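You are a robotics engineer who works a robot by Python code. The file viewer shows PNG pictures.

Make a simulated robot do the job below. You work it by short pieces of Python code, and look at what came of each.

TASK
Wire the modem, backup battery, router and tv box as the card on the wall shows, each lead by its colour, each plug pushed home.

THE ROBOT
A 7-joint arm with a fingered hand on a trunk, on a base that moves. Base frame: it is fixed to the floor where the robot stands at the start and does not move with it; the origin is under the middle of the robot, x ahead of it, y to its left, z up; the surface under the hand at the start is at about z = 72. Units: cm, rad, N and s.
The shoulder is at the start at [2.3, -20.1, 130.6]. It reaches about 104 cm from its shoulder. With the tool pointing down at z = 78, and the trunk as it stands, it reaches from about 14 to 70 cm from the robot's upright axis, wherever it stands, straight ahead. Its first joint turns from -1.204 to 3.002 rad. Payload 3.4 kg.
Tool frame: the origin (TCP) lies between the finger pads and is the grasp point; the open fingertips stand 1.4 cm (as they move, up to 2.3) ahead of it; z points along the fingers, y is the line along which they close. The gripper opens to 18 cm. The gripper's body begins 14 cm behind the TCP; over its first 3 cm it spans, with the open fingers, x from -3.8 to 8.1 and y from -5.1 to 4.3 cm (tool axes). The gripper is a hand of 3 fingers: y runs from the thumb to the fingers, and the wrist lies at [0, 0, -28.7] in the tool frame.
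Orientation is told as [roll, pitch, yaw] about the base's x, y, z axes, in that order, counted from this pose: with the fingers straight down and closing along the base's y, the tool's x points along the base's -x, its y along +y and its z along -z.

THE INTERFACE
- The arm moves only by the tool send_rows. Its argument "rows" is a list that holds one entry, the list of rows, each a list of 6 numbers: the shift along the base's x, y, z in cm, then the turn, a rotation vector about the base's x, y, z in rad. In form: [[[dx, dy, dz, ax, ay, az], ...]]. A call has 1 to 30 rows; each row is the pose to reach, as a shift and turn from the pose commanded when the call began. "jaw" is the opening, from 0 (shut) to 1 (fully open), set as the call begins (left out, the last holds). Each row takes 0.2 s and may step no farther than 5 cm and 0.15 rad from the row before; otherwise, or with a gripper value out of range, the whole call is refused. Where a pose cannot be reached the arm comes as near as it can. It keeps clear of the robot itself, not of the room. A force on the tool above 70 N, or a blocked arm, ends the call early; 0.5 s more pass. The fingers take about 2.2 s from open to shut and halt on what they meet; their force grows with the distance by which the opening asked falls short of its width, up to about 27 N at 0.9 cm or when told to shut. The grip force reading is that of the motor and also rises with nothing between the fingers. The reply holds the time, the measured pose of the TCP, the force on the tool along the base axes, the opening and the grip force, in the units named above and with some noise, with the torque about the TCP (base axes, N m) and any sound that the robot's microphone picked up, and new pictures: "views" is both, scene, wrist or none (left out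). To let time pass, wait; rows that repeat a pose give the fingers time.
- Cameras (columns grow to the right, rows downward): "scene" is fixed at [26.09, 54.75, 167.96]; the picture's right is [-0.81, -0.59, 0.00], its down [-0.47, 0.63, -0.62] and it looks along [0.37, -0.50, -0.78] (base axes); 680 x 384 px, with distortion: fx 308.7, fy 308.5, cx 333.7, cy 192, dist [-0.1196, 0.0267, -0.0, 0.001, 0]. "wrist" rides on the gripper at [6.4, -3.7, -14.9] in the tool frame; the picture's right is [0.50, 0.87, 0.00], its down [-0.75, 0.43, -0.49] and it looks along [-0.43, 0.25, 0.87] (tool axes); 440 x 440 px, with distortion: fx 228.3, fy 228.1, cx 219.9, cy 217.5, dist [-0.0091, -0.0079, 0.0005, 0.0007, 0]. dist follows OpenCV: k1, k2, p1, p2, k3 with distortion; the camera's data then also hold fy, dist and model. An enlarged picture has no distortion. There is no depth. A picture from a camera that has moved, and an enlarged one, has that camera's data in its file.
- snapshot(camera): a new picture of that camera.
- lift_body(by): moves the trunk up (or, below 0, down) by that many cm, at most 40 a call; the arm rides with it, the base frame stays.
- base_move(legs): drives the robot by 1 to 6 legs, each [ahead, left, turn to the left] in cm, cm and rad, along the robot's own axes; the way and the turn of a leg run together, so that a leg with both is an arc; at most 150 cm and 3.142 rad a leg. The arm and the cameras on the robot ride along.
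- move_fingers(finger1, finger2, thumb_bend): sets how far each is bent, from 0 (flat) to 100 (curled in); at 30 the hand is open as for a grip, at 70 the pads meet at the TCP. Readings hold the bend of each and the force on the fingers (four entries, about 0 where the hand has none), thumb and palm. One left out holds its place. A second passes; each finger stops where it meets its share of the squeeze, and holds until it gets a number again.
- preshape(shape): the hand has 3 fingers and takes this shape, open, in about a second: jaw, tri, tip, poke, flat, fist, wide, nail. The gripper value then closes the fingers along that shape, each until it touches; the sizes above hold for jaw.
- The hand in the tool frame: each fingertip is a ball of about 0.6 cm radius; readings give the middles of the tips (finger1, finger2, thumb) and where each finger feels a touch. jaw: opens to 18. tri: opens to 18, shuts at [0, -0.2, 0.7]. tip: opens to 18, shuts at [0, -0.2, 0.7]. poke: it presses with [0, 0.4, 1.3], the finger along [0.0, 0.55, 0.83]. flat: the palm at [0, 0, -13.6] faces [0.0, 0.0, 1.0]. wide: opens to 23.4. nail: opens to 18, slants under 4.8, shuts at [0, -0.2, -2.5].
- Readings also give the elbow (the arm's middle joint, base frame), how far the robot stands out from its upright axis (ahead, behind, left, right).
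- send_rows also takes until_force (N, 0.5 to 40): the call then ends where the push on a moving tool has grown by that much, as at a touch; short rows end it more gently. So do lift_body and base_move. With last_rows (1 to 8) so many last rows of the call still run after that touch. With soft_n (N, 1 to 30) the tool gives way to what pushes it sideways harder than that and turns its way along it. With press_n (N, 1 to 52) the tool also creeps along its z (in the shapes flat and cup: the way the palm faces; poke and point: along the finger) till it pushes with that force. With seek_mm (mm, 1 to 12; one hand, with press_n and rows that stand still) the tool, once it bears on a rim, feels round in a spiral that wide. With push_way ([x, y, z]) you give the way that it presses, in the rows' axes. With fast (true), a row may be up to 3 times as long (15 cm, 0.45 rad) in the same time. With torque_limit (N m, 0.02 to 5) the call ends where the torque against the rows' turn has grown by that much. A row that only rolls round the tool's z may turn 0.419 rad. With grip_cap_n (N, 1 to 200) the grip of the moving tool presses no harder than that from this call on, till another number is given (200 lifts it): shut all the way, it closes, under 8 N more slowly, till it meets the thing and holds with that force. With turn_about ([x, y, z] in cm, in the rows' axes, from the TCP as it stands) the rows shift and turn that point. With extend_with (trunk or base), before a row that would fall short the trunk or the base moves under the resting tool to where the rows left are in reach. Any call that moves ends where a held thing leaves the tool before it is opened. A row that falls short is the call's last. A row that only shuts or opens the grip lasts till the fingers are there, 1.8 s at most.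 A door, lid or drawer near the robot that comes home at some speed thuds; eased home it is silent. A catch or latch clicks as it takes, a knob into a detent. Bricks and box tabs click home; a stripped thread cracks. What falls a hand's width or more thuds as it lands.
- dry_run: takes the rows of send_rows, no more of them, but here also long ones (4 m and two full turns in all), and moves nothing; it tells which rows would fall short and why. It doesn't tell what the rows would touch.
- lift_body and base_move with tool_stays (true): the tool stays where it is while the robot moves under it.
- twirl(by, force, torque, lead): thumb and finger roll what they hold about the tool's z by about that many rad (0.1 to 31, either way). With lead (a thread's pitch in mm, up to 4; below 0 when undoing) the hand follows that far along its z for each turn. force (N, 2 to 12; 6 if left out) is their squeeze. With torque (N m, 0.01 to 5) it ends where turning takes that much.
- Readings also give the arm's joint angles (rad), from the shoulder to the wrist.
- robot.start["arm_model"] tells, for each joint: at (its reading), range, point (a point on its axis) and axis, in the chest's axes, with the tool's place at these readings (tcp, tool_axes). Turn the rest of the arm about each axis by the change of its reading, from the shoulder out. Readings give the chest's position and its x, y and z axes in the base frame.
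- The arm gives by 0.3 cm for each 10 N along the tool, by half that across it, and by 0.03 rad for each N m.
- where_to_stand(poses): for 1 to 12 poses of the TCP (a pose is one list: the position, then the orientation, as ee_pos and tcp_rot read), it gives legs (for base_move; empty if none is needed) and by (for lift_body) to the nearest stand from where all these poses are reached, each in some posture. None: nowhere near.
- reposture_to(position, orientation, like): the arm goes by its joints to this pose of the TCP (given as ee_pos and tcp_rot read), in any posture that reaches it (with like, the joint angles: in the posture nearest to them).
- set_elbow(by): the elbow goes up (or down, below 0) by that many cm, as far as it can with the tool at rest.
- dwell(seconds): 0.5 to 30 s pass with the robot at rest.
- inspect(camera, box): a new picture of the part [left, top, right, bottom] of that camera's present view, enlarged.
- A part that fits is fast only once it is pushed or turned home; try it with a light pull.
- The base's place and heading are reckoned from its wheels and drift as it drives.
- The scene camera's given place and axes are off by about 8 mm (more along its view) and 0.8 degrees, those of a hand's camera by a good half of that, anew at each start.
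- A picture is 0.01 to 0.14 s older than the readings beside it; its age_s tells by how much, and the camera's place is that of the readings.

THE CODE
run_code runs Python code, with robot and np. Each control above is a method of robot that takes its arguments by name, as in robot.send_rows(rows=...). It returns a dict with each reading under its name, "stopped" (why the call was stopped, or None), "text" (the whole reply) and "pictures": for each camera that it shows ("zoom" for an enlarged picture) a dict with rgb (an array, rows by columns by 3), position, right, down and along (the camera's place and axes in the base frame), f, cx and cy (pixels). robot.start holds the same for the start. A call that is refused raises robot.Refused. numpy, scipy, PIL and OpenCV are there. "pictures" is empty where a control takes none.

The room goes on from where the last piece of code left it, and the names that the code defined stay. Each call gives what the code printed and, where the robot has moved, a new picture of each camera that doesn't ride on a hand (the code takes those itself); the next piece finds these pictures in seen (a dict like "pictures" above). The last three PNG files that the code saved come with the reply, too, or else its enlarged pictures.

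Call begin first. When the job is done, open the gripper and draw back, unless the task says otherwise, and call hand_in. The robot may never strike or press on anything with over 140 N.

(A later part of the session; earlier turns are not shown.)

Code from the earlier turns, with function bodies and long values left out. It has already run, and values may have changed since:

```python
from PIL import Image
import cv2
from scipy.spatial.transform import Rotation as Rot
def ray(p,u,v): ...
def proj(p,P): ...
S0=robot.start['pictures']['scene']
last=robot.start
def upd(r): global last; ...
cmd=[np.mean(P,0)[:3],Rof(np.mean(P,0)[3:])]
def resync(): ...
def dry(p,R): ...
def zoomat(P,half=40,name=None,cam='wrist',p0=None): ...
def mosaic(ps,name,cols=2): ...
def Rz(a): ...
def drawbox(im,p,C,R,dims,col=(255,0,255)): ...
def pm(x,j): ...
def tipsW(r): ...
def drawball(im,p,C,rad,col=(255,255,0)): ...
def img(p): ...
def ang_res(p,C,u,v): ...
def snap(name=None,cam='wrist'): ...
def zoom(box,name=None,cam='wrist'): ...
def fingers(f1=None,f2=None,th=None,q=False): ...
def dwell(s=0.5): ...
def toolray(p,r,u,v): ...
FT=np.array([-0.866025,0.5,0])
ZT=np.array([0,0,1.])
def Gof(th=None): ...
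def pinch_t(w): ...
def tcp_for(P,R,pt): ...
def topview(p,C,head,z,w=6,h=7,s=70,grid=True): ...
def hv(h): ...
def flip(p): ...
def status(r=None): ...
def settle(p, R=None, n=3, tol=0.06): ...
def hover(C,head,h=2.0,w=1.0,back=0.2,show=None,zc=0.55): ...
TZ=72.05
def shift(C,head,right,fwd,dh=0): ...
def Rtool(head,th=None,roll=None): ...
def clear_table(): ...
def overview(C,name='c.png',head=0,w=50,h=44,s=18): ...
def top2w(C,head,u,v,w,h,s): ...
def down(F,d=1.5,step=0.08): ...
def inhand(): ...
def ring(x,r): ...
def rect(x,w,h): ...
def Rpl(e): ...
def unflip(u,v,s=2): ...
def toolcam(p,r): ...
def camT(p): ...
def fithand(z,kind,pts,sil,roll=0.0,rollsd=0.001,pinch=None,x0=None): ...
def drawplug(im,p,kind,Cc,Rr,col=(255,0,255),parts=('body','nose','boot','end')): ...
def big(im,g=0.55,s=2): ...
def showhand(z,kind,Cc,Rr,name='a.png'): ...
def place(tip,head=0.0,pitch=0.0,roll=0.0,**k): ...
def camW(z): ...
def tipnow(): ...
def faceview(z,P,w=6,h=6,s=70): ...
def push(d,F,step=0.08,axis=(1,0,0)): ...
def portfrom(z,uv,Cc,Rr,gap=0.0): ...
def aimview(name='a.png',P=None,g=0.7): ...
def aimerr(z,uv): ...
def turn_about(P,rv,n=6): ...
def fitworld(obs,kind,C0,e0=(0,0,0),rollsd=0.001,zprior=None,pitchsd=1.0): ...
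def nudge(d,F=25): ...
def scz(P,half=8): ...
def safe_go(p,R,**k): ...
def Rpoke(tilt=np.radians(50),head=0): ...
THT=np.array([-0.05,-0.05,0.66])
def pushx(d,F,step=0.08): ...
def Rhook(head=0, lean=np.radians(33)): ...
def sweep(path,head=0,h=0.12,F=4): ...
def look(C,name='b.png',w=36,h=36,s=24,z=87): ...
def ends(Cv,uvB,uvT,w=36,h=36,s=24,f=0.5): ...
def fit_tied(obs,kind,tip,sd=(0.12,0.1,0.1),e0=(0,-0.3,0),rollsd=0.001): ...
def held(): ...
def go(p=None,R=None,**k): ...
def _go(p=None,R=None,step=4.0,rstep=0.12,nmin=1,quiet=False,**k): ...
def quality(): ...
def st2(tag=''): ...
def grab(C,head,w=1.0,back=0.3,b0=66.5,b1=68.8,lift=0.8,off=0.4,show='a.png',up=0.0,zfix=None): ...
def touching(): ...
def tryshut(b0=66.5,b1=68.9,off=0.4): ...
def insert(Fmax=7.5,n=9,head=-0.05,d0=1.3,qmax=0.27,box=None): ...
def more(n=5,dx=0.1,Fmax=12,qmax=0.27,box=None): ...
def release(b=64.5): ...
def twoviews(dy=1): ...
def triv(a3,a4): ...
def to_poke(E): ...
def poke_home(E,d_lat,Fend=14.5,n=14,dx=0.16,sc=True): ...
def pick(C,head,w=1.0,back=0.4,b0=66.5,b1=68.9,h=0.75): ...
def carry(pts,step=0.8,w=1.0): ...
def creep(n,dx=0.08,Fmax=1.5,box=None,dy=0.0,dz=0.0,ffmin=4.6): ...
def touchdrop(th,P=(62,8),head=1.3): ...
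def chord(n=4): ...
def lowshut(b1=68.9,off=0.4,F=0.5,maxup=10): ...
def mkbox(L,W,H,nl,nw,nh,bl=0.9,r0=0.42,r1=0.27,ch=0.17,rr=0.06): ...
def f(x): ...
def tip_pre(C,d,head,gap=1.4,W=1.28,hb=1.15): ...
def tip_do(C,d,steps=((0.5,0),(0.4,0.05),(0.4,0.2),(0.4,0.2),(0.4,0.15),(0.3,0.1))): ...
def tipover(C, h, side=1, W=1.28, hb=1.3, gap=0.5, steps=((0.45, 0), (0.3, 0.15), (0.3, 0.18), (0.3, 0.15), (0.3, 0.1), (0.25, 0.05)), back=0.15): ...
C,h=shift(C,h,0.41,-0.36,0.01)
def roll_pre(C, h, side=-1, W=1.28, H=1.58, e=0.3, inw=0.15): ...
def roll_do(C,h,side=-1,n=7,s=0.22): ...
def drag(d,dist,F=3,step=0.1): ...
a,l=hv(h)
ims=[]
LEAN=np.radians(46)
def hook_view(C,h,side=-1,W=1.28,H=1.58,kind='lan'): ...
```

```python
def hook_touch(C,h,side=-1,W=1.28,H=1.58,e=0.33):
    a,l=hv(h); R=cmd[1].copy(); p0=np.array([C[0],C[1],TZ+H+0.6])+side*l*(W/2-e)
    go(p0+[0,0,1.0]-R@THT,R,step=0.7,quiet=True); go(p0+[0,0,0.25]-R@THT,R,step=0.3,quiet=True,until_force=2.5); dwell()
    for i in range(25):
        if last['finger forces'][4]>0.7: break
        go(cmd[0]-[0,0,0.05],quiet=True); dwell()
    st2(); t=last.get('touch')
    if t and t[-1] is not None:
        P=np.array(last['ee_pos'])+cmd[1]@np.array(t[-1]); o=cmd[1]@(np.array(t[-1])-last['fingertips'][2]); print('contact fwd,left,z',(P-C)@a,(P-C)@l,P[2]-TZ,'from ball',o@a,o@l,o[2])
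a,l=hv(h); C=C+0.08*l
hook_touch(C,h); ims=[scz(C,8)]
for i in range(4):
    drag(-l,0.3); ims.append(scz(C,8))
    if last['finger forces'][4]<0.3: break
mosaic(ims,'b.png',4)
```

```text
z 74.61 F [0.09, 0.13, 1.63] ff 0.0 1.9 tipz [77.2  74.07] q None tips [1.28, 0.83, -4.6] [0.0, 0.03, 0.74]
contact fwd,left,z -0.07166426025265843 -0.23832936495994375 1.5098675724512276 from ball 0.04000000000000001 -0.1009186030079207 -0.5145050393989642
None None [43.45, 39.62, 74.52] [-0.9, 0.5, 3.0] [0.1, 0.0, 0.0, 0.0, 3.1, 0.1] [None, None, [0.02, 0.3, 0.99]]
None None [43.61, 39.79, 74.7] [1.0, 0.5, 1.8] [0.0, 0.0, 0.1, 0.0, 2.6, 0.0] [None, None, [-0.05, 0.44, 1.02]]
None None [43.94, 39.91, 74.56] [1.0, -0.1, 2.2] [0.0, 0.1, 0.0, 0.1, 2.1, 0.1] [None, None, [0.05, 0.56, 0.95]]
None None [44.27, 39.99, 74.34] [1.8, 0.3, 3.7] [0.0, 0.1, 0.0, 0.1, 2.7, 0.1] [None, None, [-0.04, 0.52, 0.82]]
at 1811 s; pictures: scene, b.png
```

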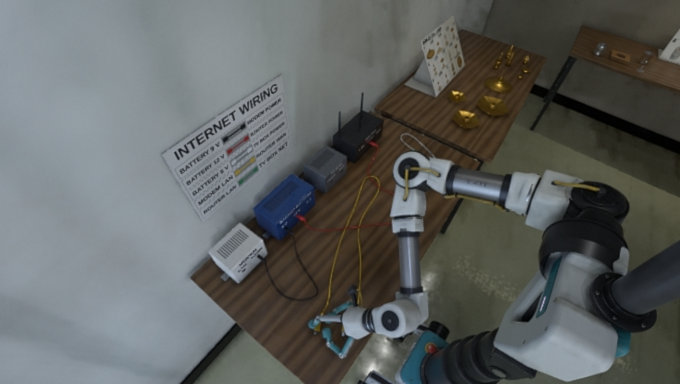

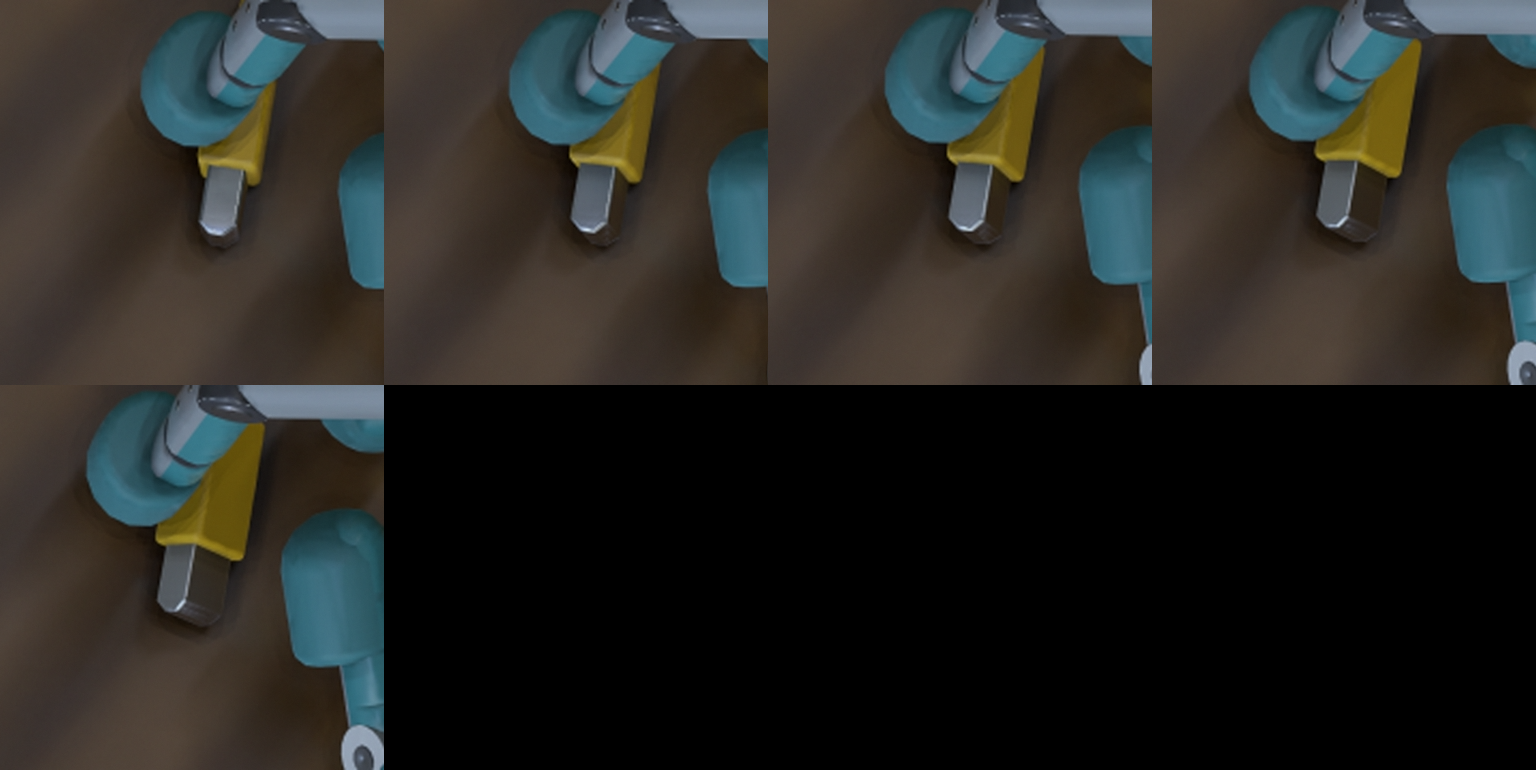

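```python
ims=[]
for i in range(3):
    drag(-l,0.3,F=1.5); ims.append(scz(C,8))
    if last['finger forces'][4]<0.3: break
go(cmd[0]-0.8*l+[0,0,0.1],quiet=True,nmin=4,until_force=4); dwell(); ims.append(scz(C,8))
mosaic(ims,'b.png',4)
```

```text
None None [44.55, 40.31, 74.55] [-0.5, -0.4, 1.1] [0.1, 0.0, 0.0, 0.0, 0.4, 0.0] [None, None, [0.01, 0.7, 0.71]]
at 1816 s; pictures: scene, b.png
```

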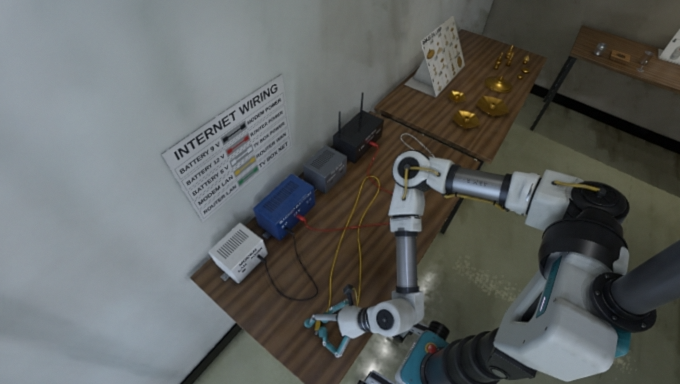

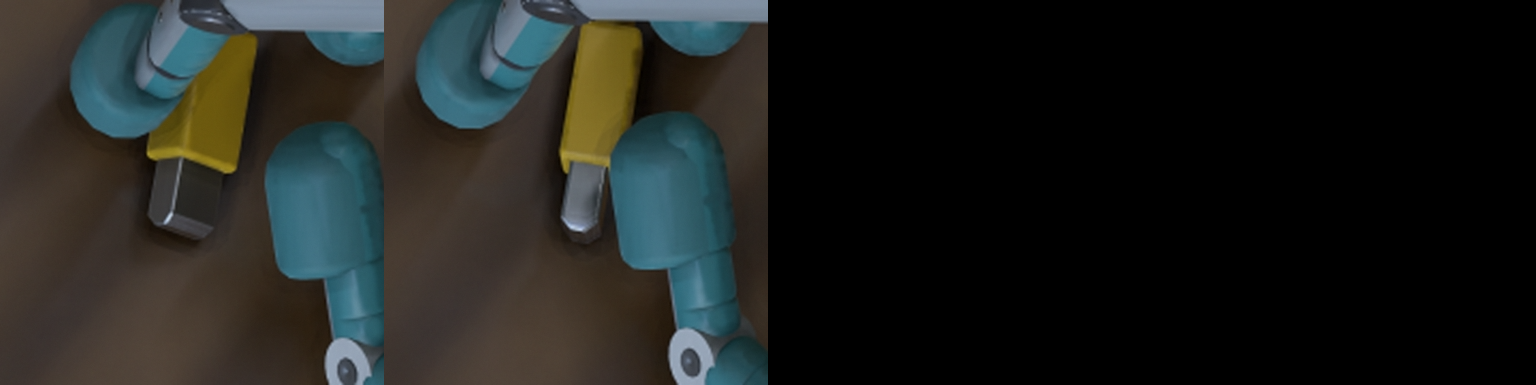

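```python
go(cmd[0]+[0,0,1.5],quiet=True,nmin=3); dwell(); resync()
go(np.array([C[0],C[1],TZ+1.58+0.6+1.2])+l*1.3-cmd[1]@THT,quiet=True,step=1); dwell()
z=zoomat(np.array([C[0],C[1],TZ+0.8]),45); im=drawplug(img(z),z,'lan',np.array([C[0],C[1],TZ+0.79]),Rpl([np.pi/2,0,h])); drawball(im,z,tipsW(last)[2],0.6)
Image.fromarray(big(im,0.9)).save('a.png')
```

```text
at 1819 s; pictures: scene, a.png
```

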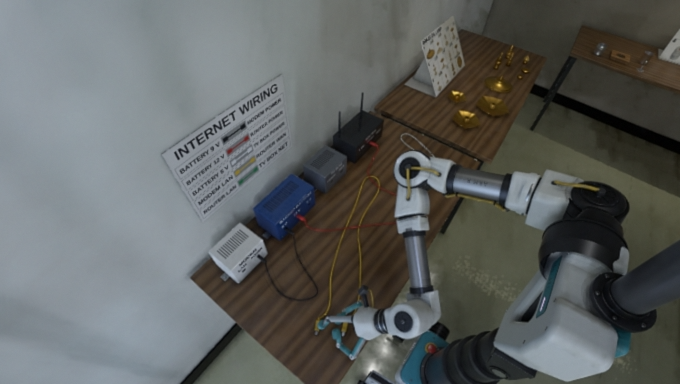

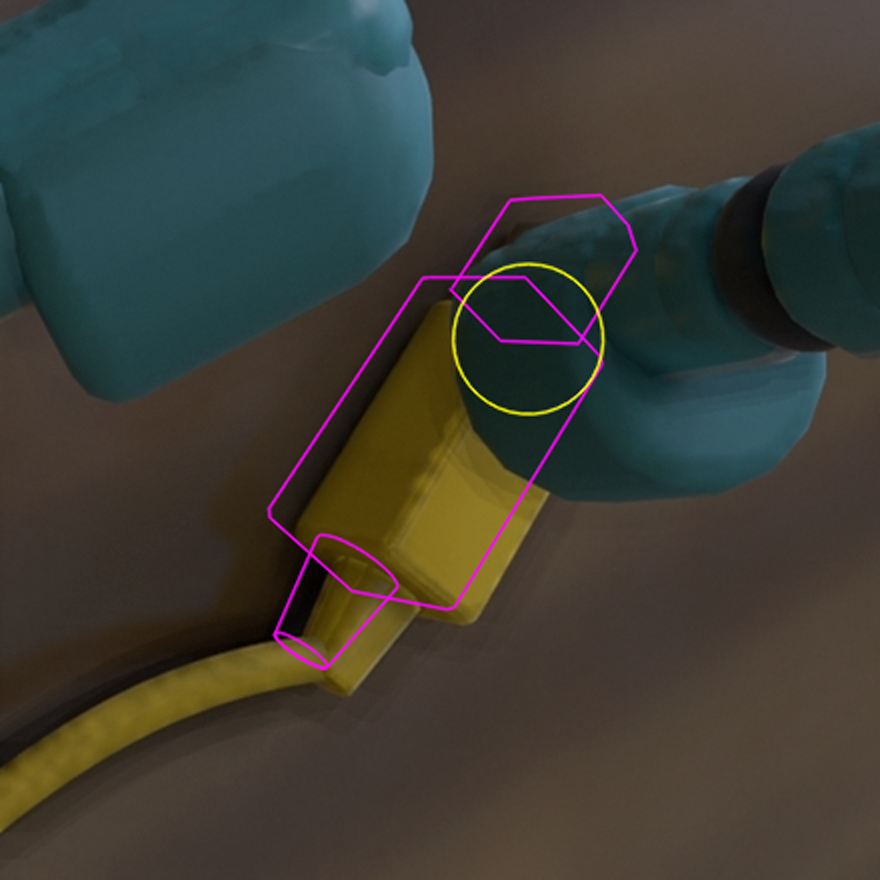

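```python
C=C-0.3*l
hook_touch(C,h,e=0.42); ims=[scz(C,8)]
drag(-l,1.5,F=3); ims.append(scz(C,8))
for i in range(3):
    if last['finger forces'][4]<0.2: break
    drag(-l,0.3,F=3); ims.append(scz(C,8))
mosaic(ims,'b.png',4)
```

```text
z 74.61 F [0.0, -0.21, 1.37] ff 0.1 1.4 tipz [77.2  74.11] q None tips [1.28, 0.83, -4.6] [-0.03, -0.08, 0.8]
contact fwd,left,z -0.05471334831196501 -0.34249040154836663 1.545075893165773 from ball -0.06750377922721691 0.053913298264431204 -0.5176259229021415
None None [44.75, 40.39, 74.49] [1.4, 0.8, 2.4] [0.0, 0.0, 0.0, 0.0, 1.9, 0.0] [None, None, [-0.03, 0.54, 0.67]]
None None [45.0, 40.59, 74.4] [0.9, 1.2, 1.9] [0.0, 0.1, 0.0, 0.0, 1.5, 0.0] [None, None, [0.01, 0.52, 0.61]]
None None [45.3, 40.84, 73.91] [-0.7, -0.3, 0.2] [0.0, 0.0, 0.0, 0.0, 0.0, 0.1] None
at 1833 s; pictures: scene, b.png
```

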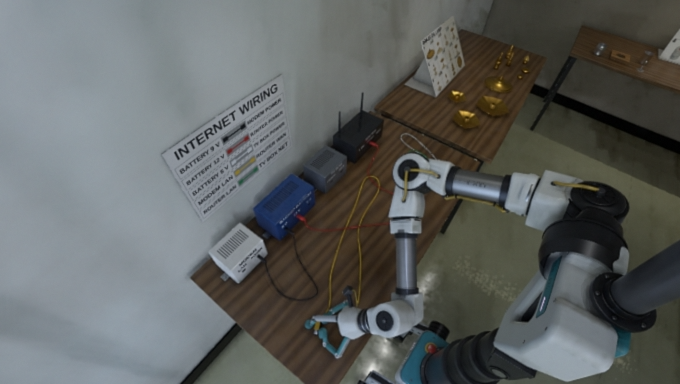

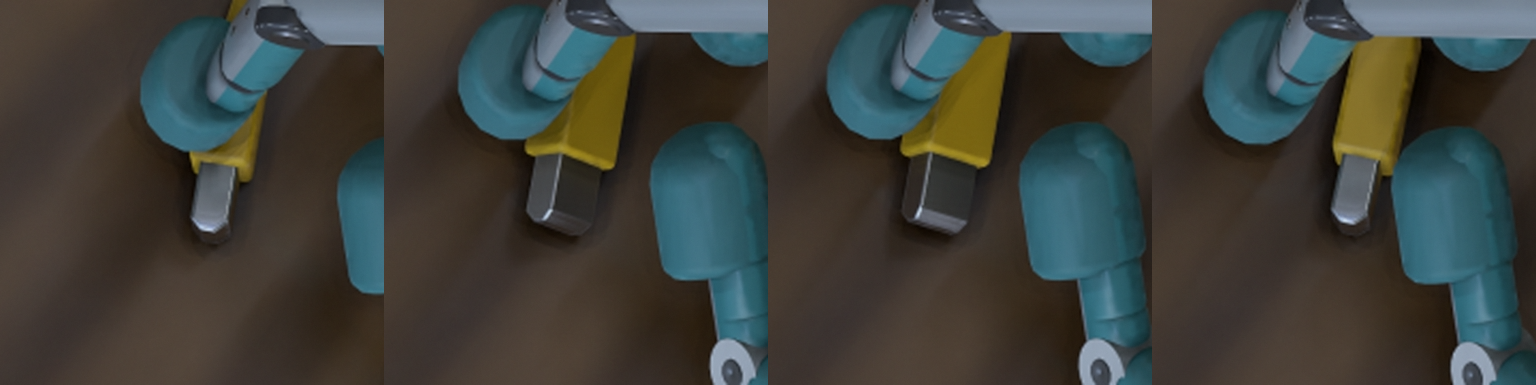

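```python
go(cmd[0]-0.5*l+[0,0,1.5],quiet=True,nmin=3); go(cmd[0]+[0,0,12],step=2,quiet=True)
upd(robot.preshape(shape='tip')); dwell(1); resync()
r=safe_go([50,30,92],Rtool(0.3),step=2,quiet=True)
fingers(40,100,40); fingers(None,100,None); fingers(67.5,None,67.6); dwell(); status()
pF=snap(); im=cv2.resize(flip(pF),None,fx=2,fy=2,interpolation=cv2.INTER_CUBIC); Image.fromarray(im).save('a.png')
Image.fromarray(cv2.resize(scz(cmd[0]+[-3,0,7],40),(768,768))).save('b.png')
print(robot.start['arm_model'])
```

```text
tips [[6.34, 3.66, 0.88], [-1.05, 0.65, 0.85], [0.0, -7.3, 0.77]] bend [40.0, 67.0, 40.0] ff [0.0, 0.0, 0.0, 0.0, 0.1, 0.0] F [-0.2, -0.6, 0.3] None
tips [[6.34, 3.66, 0.88], [3.48, -1.97, -3.05], [0.0, -7.3, 0.77]] bend [40.0, 88.0, 40.0] ff [0.1, 0.0, 0.0, 0.0, 0.0, 0.0] F [0.0, 0.2, -0.1] None
tips [[1.23, 0.63, 0.68], [3.9, -2.22, -6.72], [-0.01, -1.49, 0.71]] bend [67.0, 99.0, 67.0] ff [0.0, 0.0, 0.0, 0.1, 0.0, 0.0] F [-0.3, -0.5, -0.6] None
pos [50.1, 30.02, 92.03] F [0.12, -0.2, -0.01] tips [[1.22, 0.47, 0.64], [3.84, -2.21, -6.93], [-0.03, -1.32, 0.62]] bend [67.0, 100.0, 67.0] ff [0.0, 0.0, 0.1, 0.1, 0.0, 0.1] touch None snd []
{'at': [1.65073, 1.75353, -1.54008, 2.08689, 1.60256, -1.66487, -1.23796], 'range': [[-1.15192, 2.96706], [-0.40143, 2.56563], [-2.56563, 2.56563], [0.03491, 2.51327], [-2.86234, 2.86234], [-2.00713, 2.00713], [-3.00197, 3.00197]], 'point': [[1.86, -11.77, 0.13], [1.86, -19.26, 0.18], [-0.24, -30.61, 0.08], [-1.98, -57.68, 0.22], [9.74, -56.99, 1.52], [34.6, -55.34, 4.06], [34.67, -55.41, -1.43]], 'axis': [[-0.0001, -1.0, 0.0064], [0.0809, -0.0064, -0.9967], [-0.1812, -0.9834, -0.0084], [-0.111, 0.012, 0.9937], [0.9393, 0.3278, 0.101], [0.3279, -0.9446, 0.0161], [0.0121, -0.0128, -0.9998]], 'slides': [False, False, False, False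, False, False, False], 'tcp': [34.95, -55.71, -24.65], 'tool_axes': [[-0.9999, -0.0014, -0.0121], [-0.0012, 0.9999, -0.0128], [0.0121, -0.0128, -0.9998]]}
at 1848 s; pictures: scene, a.png, b.png
```

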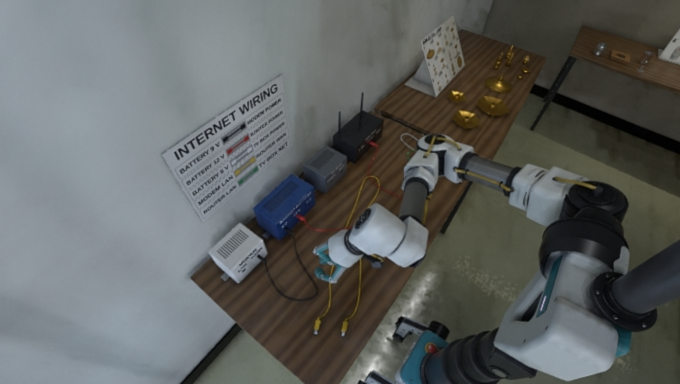

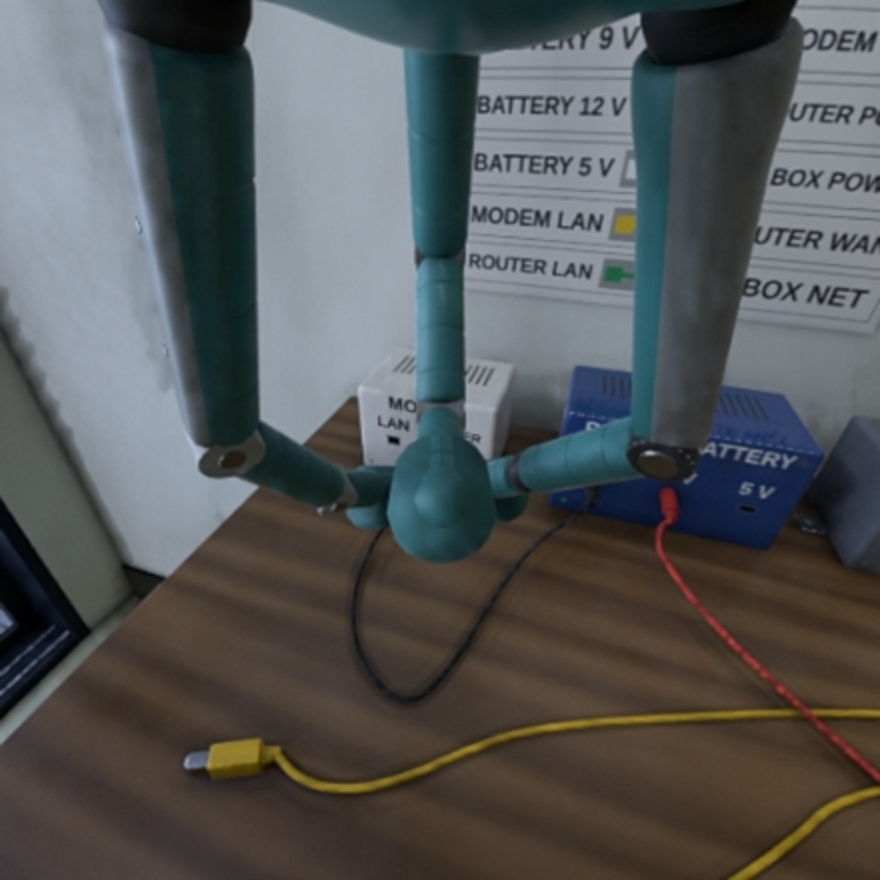

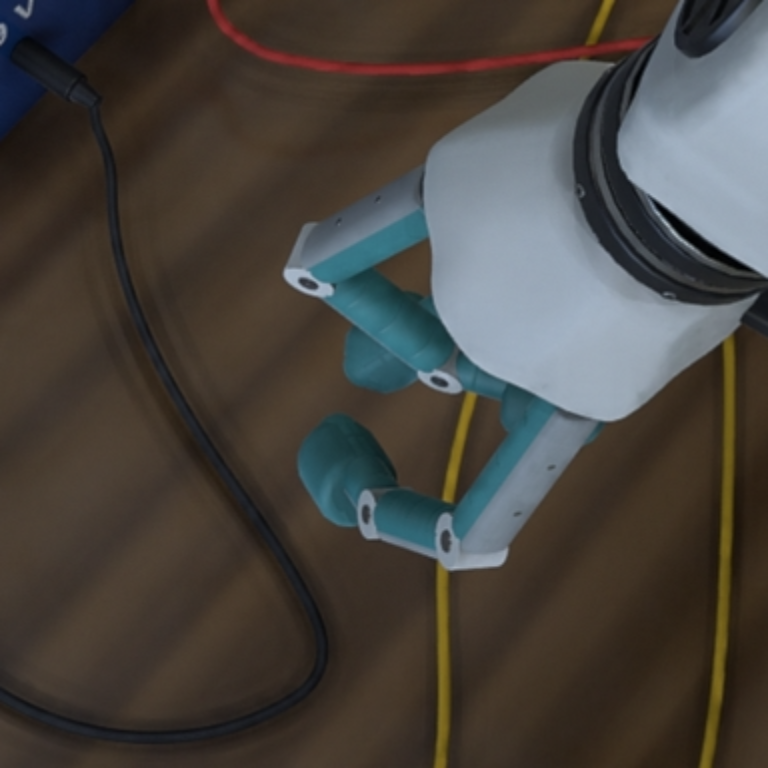

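```python
fingers(45,None,45,q=True); upd(robot.preshape(shape='poke')); dwell(1.5); status()
fingers(None,None,50); fingers(55,None,55); fingers(67.5,None,67.6); dwell(); status()
pF=snap(); im=cv2.resize(flip(pF),None,fx=2,fy=2,interpolation=cv2.INTER_CUBIC); Image.fromarray(im).save('a.png')
Image.fromarray(cv2.resize(scz(cmd[0]+[-3,0,7],40),(768,768))).save('b.png')
```

```text
pos [50.1, 30.02, 92.03] F [0.14, 0.07, -0.02] tips [[1.27, 0.68, -4.6], [-1.39, 0.73, -4.56], [-0.06, -0.01, 0.66]] bend [75.0, 74.0, 70.0] ff [0.0, 0.0, 0.1, 0.0, 0.0, 0.0] touch None snd []
tips [[1.27, 0.68, -4.6], [-1.39, 0.73, -4.56], [0.05, -5.22, 0.69]] bend [75.0, 74.0, 50.0] ff [0.1, 0.0, 0.0, 0.1, 0.0, 0.0] F [0.2, -0.2, -0.8] None
tips [[0.32, 0.2, -2.31], [-1.39, 0.73, -4.56], [-0.03, -4.03, 0.69]] bend [75.0, 74.0, 55.0] ff [0.0, 0.0, 0.1, 0.0, 0.0, 0.0] F [-0.2, 0.1, -0.3] None
tips [[0.22, 0.06, -0.09], [-1.39, 0.73, -4.56], [0.05, -1.4, 0.65]] bend [72.0, 74.0, 67.0] ff [0.0, 0.0, 0.1, 0.0, 0.0, 0.1] F [-0.5, -0.1, 0.5] None
pos [50.1, 30.02, 92.03] F [0.35, -0.28, 0.23] tips [[1.01, 0.6, 0.69], [-1.39, 0.73, -4.56], [0.05, -1.4, 0.65]] bend [68.0, 74.0, 67.0] ff [0.1, 0.0, 0.0, 0.0, 0.1, 0.0] touch None snd []
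at 1857 s; pictures: scene, a.png, b.png
```

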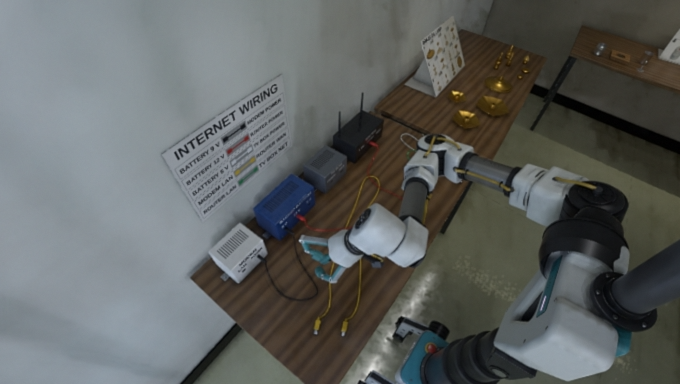

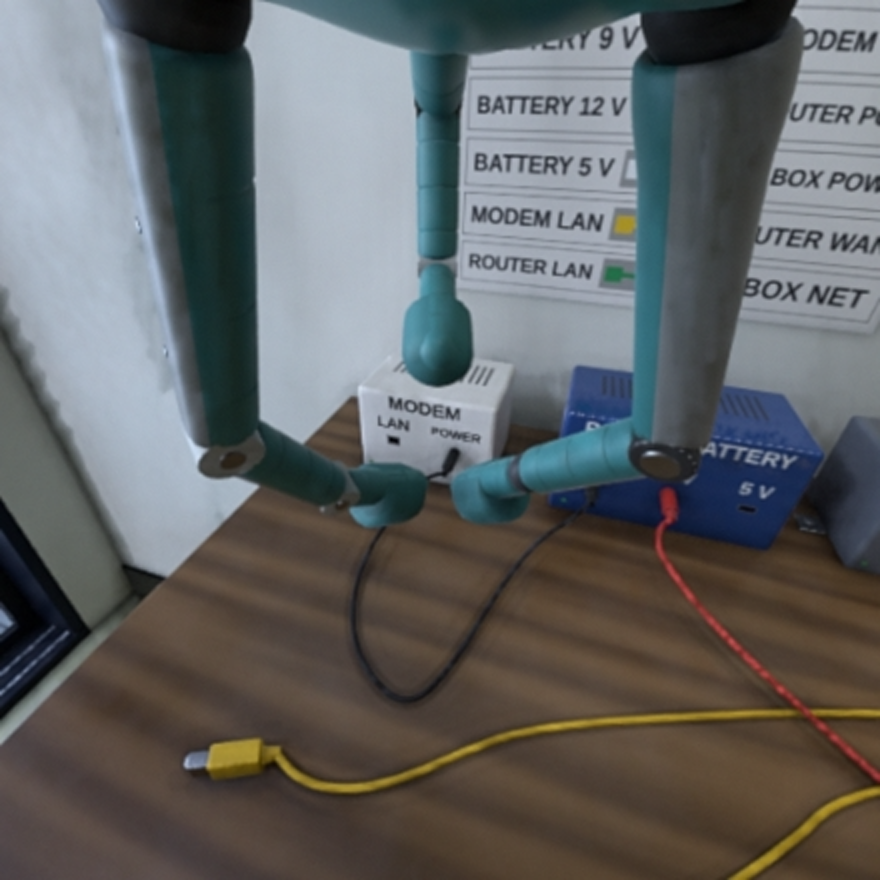

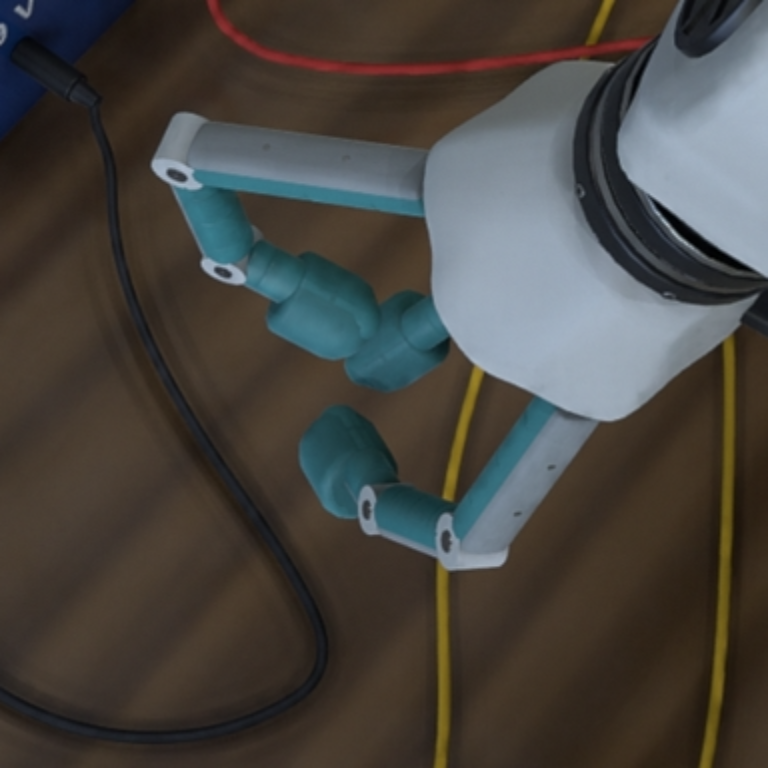

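```python
u,v=proj(S0,cmd[0]+[-3,0,7]); ps=zoom([u-40,v-40,u+40,v+40],cam='scene')
def toolplane(p,uv,rad,off):
    # the point of a finger's plane (radial direction rad, shifted sideways by off) seen at uv
    R=cmd[1]; n=np.cross(ZT,rad); o=p['position']; d=ray(p,*uv); d=d[1] if isinstance(d,tuple) else d
    ot=R.T@(o-cmd[0]); dt=R.T@d; off=off*np.sign(ot@n); t=(off-ot@n)/(dt@n); P=ot+t*dt; return round(P@rad,2),round(P[2],2)
F1=np.array([0.866,0.5,0]); TB=np.array([0,-1.,0])
sc=lambda a,b:(148+a/2,b/2)
print('f2 knuckle',toolplane(ps,sc(177,174),FT,0.6),'distal',toolplane(ps,sc(222,271),FT,0.55),'outer',toolplane(ps,sc(152,168),FT,0.6))
print('f1 knuckle',toolplane(ps,sc(447,540),F1,0.6),'distal',toolplane(ps,sc(367,509),F1,0.55))
q=camW(pF)
print('f1 knuckle',toolplane(q,unflip(232,459),F1,0.6),'outer',toolplane(q,unflip(199,465),F1,0.6),'distal',toolplane(q,unflip(335,505),F1,0.55))
print('th knuckle',toolplane(q,unflip(660,462),TB,0.6),'outer',toolplane(q,unflip(700,462),TB,0.6))
print(last['text'])
```

```text
f2 knuckle (np.float64(8.89), np.float64(-12.05)) distal (np.float64(6.07), np.float64(-8.21)) outer (np.float64(9.43), np.float64(-11.67))
f1 knuckle (np.float64(4.51), np.float64(-8.87)) distal (np.float64(2.83), np.float64(-4.25))
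f1 knuckle (np.float64(5.31), np.float64(-6.75)) outer (np.float64(5.89), np.float64(-7.04)) distal (np.float64(3.86), np.float64(-2.16))
th knuckle (np.float64(5.75), np.float64(-7.02)) outer (np.float64(6.31), np.float64(-7.57))
time_s: 1856.9
ee_pos: [50.1, 30.02, 92.03]
tcp_rot: [0.235, -0.408, -0.262]
force: [-0.5, 0.3, -0.1]
mean force: [0.35, -0.28, 0.23]
wrist_torque: [0.01, -0.02, 0.0]
gripper_width: 0.69
gripper_force: 0.0
shape: fingers
bend: [68.0, 74.0, 67.0]
finger forces: [0.1, 0.0, 0.0, 0.0, 0.1, 0.0]
fingertips: [[1.01, 0.6, 0.69], [-1.39, 0.73, -4.56], [0.05, -1.4, 0.65]]
joint angles: [1.272, 0.316, -1.447, 2.248, 0.824, -1.778, 0.419]
elbow: [39.06, -8.67, 108.02]
trunk travel left (down, up): [-31.4, 22.8]
robot x, y, heading: [0.0, 20.57, -0.003]
stands out: [54.7, 27.0, 26.6, 36.4]
chest position: [2.13, 20.09, 120.82]
chest axes: [[0.998, 0.0004, -0.0628], [-0.0003, 1.0, 0.0024], [0.0628, -0.0023, 0.998]]
at 1857 s; pictures: 2733_zoom.png
```

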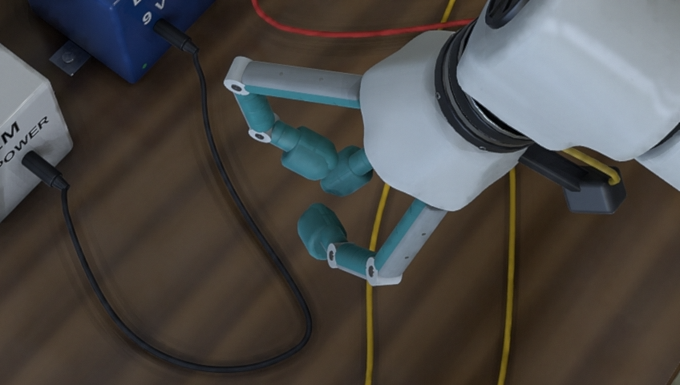

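```python
def touchdrop(th,P=(62,8),head=1.3,z0=2.0):
    R=Rtool(head,np.radians(th)); p=tcp_for([P[0],P[1],TZ+z0],R,pinch_t(1))
    if safe_go(p+[0,0,0.5],R,step=1.5,quiet=True) is None: return
    go(p,R,quiet=True,until_force=3); dwell()
    for i in range(30):
        go(cmd[0]-[0,0,0.07],quiet=True); dwell()
        if max(last['finger forces'])>0.8 or last['mean force'][2]>1.2: break
    o=[];hs=[]
    for i in range(3):
        dwell(); t=last.get('touch'); f=last['fingertips']; hs.append(tipsW(last)[[0,2],2]-TZ)
        for k in (0,2):
            if t and len(t)>k and t[k] is not None: o.append(R@(np.array(t[k])-f[k]))
    a,l=hv(head); m=np.mean(o,0) if o else np.zeros(3)
    print(th,'contact offset fwd,left,up',np.round([m@a,m@l,m[2]],2),len(o),'ball h',np.mean(hs,0),'ff',last['finger forces'],last['mean force'])
    go(cmd[0]+[0,0,1.5],quiet=True,nmin=3); dwell(); resync()
R=Rtool(1.3,np.radians(35)); r=safe_go(tcp_for([64,3,84],R,pinch_t(1)),R,step=2,quiet=True); fingers(66.5,None,66.6,q=True); dwell(); resync()
if r is not None:
    for th in (35,43,51): touchdrop(th,(64,3))
```

```text
35 contact offset fwd,left,up [ 0.04  0.01 -0.85] 3 ball h [0.69 0.68] ff [0.0, 0.0, 0.0, 0.0, 2.0, 0.0] [-0.2, -0.12, 1.44]
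43 contact offset fwd,left,up [ 0.13  0.04 -0.75] 3 ball h [0.62 0.74] ff [0.1, 0.0, 0.0, 0.0, 1.9, 0.0] [0.69, -0.81, 1.98]
51 contact offset fwd,left,up [ 0.29  0.07 -0.8 ] 3 ball h [0.69 0.87] ff [0.1, 0.1, 0.1, 0.1, 1.1, 0.0] [0.08, 0.33, 1.16]
at 1932 s; pictures: scene
```

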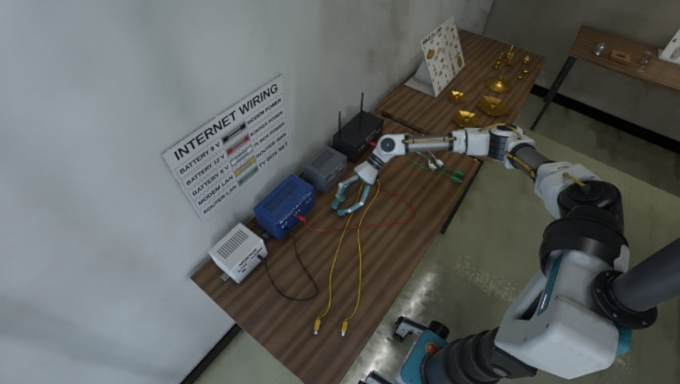

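```python
go(cmd[0]+[-4,0,14],step=2,quiet=True); dwell(); resync()
TH=np.radians(51); ROLL=0.0
def Rins(side,pitch=np.radians(8),roll=np.radians(1.5),head=0):
    # side=+1: hand on the left of the plug; -1: on the right
    return Rpl([-side*(np.pi/2-roll),pitch,head])@Gof().T
def rpy(R):
    R0=np.diag([-1.,1,-1]); return Rot.from_matrix(R@R0.T).as_euler('xyz')
print(rpy(cmd[1]),last['tcp_rot'])
PY={'mLAN':(41,1),'WAN':(-38.6,-1),'rLAN':(-25.8,1),'NET':(-11.5,-1),'TVP':(-5,1),'5V':(8.5,-1)}
for k,(y,s) in PY.items():
    R=Rins(s); p=tcp_for([69.8,y,76.7],R,pinch_t(1)); p2=p+[-8,0,3]
    r=robot.where_to_stand(poses=[list(map(float,np.r_[q,rpy(R)])) for q in (p,p2)]); print(k,'wrist',p-28.7*R[:,2],r['text'][:200])
```

```text
[ 0.54 -0.75  0.57] [0.538, -0.751, 0.567]
mLAN wrist [47.65 60.   80.32] legs: [[7.5, 15.0, 0.0]]
by: -20.0
WAN wrist [ 47.65 -57.6   80.32] legs: [[0.0, -7.5, 0.0]]
by: -30.0
rLAN wrist [47.65 -6.8  80.32] legs: []
by: 0.0
NET wrist [ 47.65 -30.5   80.32] legs: []
by: -10.0
TVP wrist [47.65 14.   80.32] legs: []
by: -10.0
5V wrist [ 47.65 -10.5   80.32] legs: []
by: 0.0
at 1934 s; pictures: scene
```

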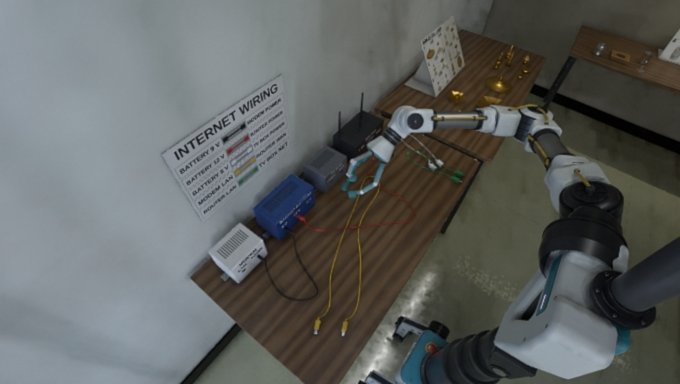

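```python
R=Rtool(np.radians(90),np.radians(20)); r=safe_go([50,25,98],R,step=3,quiet=True)
R=Rtool(np.radians(135),np.radians(15)); r=safe_go([36,48,98],R,step=3,quiet=True)
p=snap(); Image.fromarray(big(p['rgb'],0.9)).save('a.png'); print(last['stands out'],last['elbow'])
```

```text
[48.9, 27.0, 33.3, 26.6] [41.59, 6.61, 120.62]
at 1939 s; pictures: scene, a.png
```

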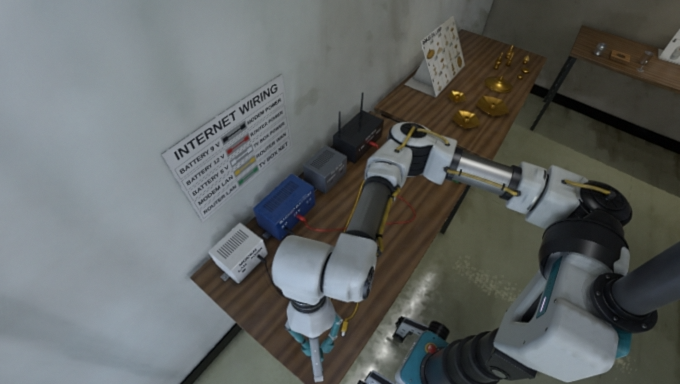

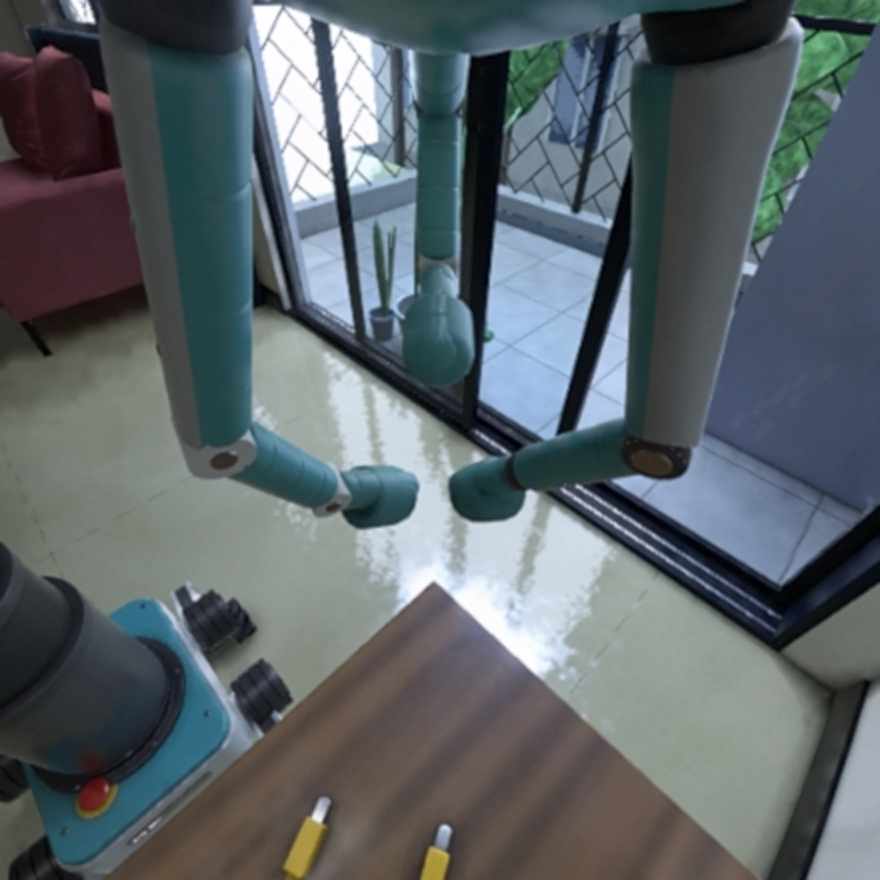

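```python
r=safe_go([48,15,96],Rtool(np.radians(80),np.radians(20)),step=3,quiet=True)
r=upd(robot.base_move(legs=[[0,28,0]])); print(r['stopped'],r['robot x, y, heading']); dwell(); resync(); print(cmd[0])
R=Rtool(h); print('pick',dry(tcp_for(C,R,pinch_t(1.2)),R)[:200])
def dryseq(poses,step=8,rstep=0.35):
    rows=[]; p0,R0_=cmd[0].copy(),cmd[1].copy()
    for p,R in poses:
        rv=Rot.from_matrix(R@R0_.T).as_rotvec(); n=max(1,int(np.ceil(max(np.linalg.norm(p-p0)/step,np.linalg.norm(rv)/rstep))))
        for i in range(1,n+1):
            pi=p0+(p-p0)*i/n; Ri=Rot.from_rotvec(rv*i/n).as_matrix()@R0_
            rows.append(list(map(float,np.r_[pi-cmd[0],Rot.from_matrix(Ri@cmd[1].T).as_rotvec()])))
        p0,R0_=p,R
    print(len(rows),'rows:',robot.dry_run(rows=[rows[:30]])['text'].split('fingertips')[0][:500])
T=lambda P,R:(tcp_for(P,R,pinch_t(1.2)),R)
dryseq([T(C,Rtool(h)),T([50,42,79],Rtool(0.9)),T([58,42,80],Rtool(0)),T([62,42,80],Rins(1)),T([69.8,41,76.7],Rins(1))])
```

```text
None [0.12, 47.86, -0.0]
[48.08 43.61 95.91]
pick every row is in reach
fingertips at the last pose, as now bent (base frame): [[42.4, 38.3, 73.0], [44.8, 36.5, 78.2], [44.5, 39.5, 73.1]]
17 rows: every row is in reach
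at 1946 s; pictures: scene
```

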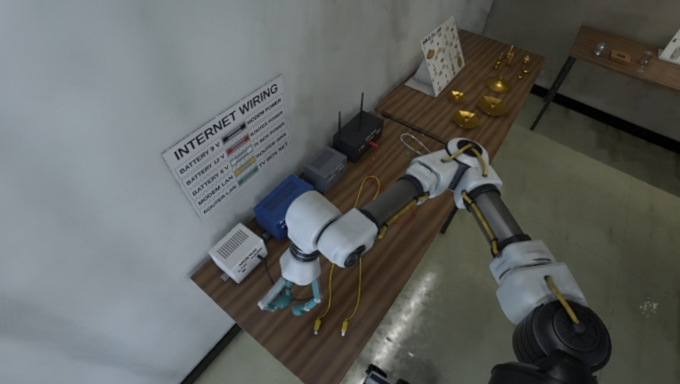

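```python
fingers(67.6,None,67.7,q=True)
def mv(P,R,w=1.2,**k):
    k.setdefault('step',2.0); k.setdefault('rstep',0.1); k.setdefault('quiet',True)
    return safe_go(tcp_for(P,R,pinch_t(w)),R,**k)
r=mv([56,44,86],Rtool(0)); print(last['elbow'])
r=mv([60,43,84],Rins(1)); print(last['elbow'],last['joint angles']); dwell(); resync()
r=mv([65,41,78.5],Rins(1),step=1,until_force=4); dwell(); print(last['elbow'],last['mean force'])
p=snap(); Image.fromarray(big(p['rgb'],0.9)).save('a.png')
Image.fromarray(cv2.resize(scz(cmd[0]+[-6,4,0],40),(768,768))).save('b.png')
```

```text
resync [-0.12 -1.    0.01]
[29.37, 8.83, 98.93]
[40.65, 38.38, 115.73] [1.574, -0.227, -2.557, 1.696, 0.892, -2.021, 0.23]
[40.02, 35.32, 109.12] [0.19, -0.11, 0.13]
at 1963 s; pictures: scene, a.png, b.png
```

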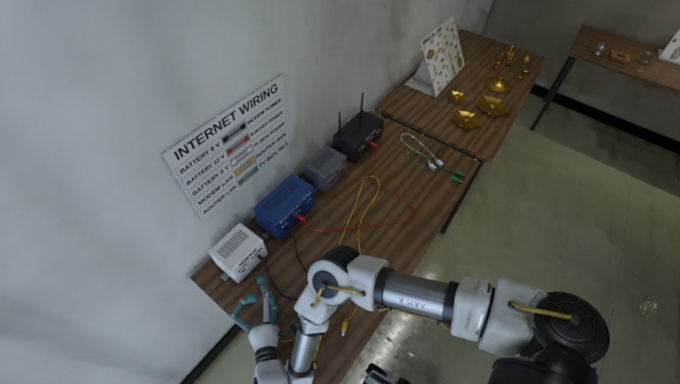

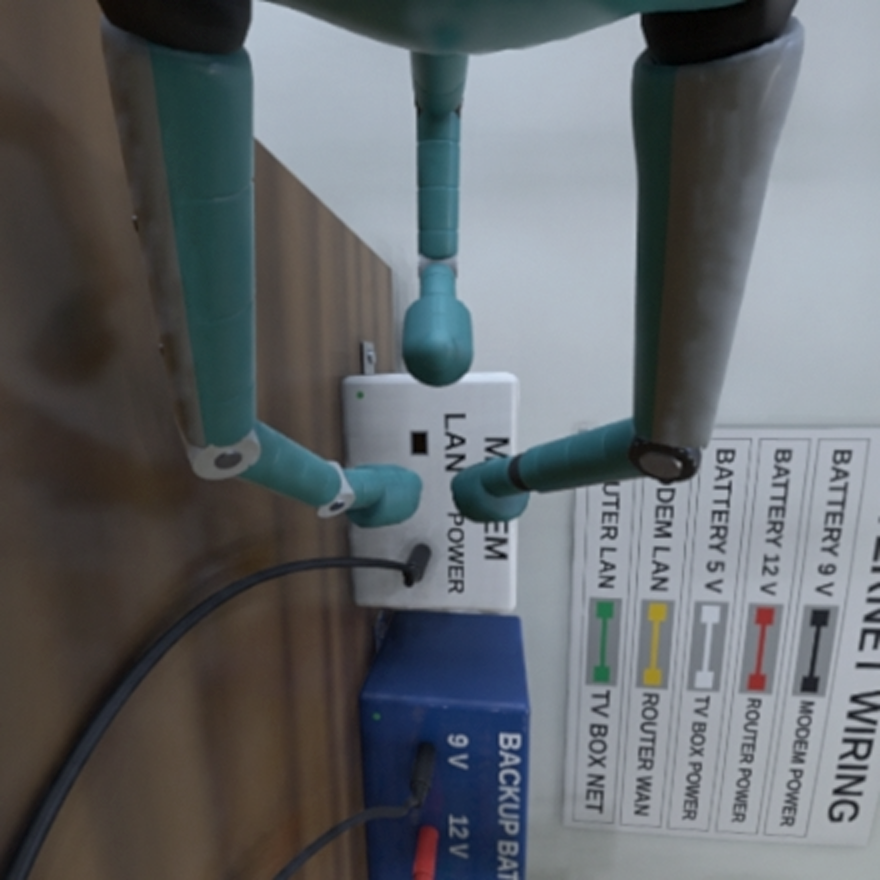

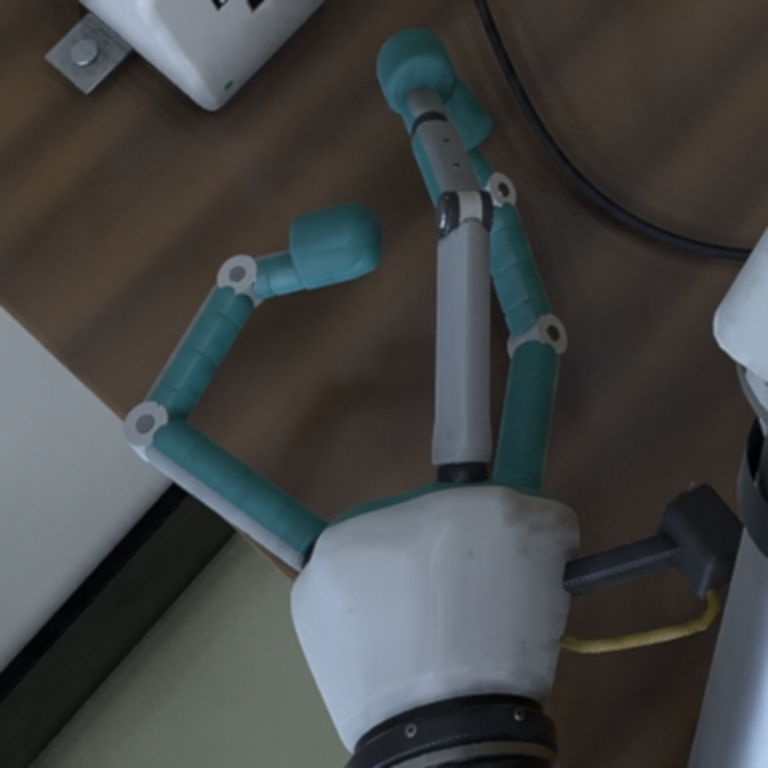

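```python
zP1=zoomat([72.4,41,76.7],30)
for i in range(30):
    go(cmd[0]-[0,0,0.3 if i<4 else 0.1],quiet=True,until_force=3); dwell()
    if max(last['finger forces'])>0.5 or last['mean force'][2]>1.0: break
Pp=np.array(last['ee_pos'])+cmd[1]@pinch_t(1.0); print(i,'pinch',Pp,last['finger forces'],last['mean force'],last.get('touch'),last['joint angles'])
zP2=zoomat([72.4,41,76.7],30)
go(cmd[0]+[0,0,1.0],quiet=True,nmin=3); dwell(); resync()
mosaic([big(zP1['rgb'],0.9),big(zP2['rgb'],0.9)],'a.png')
```

```text
11 pinch [64.87 40.87 76.46] [0.7, 0.0, 0.0, 0.0, 0.0, 0.0] [0.46, 0.04, 0.56] [[5.18, 3.41, -6.77], None, None] [1.166, -0.019, -2.297, 1.285, 0.269, -1.993, -0.168]
at 1979 s; pictures: scene, a.png
```

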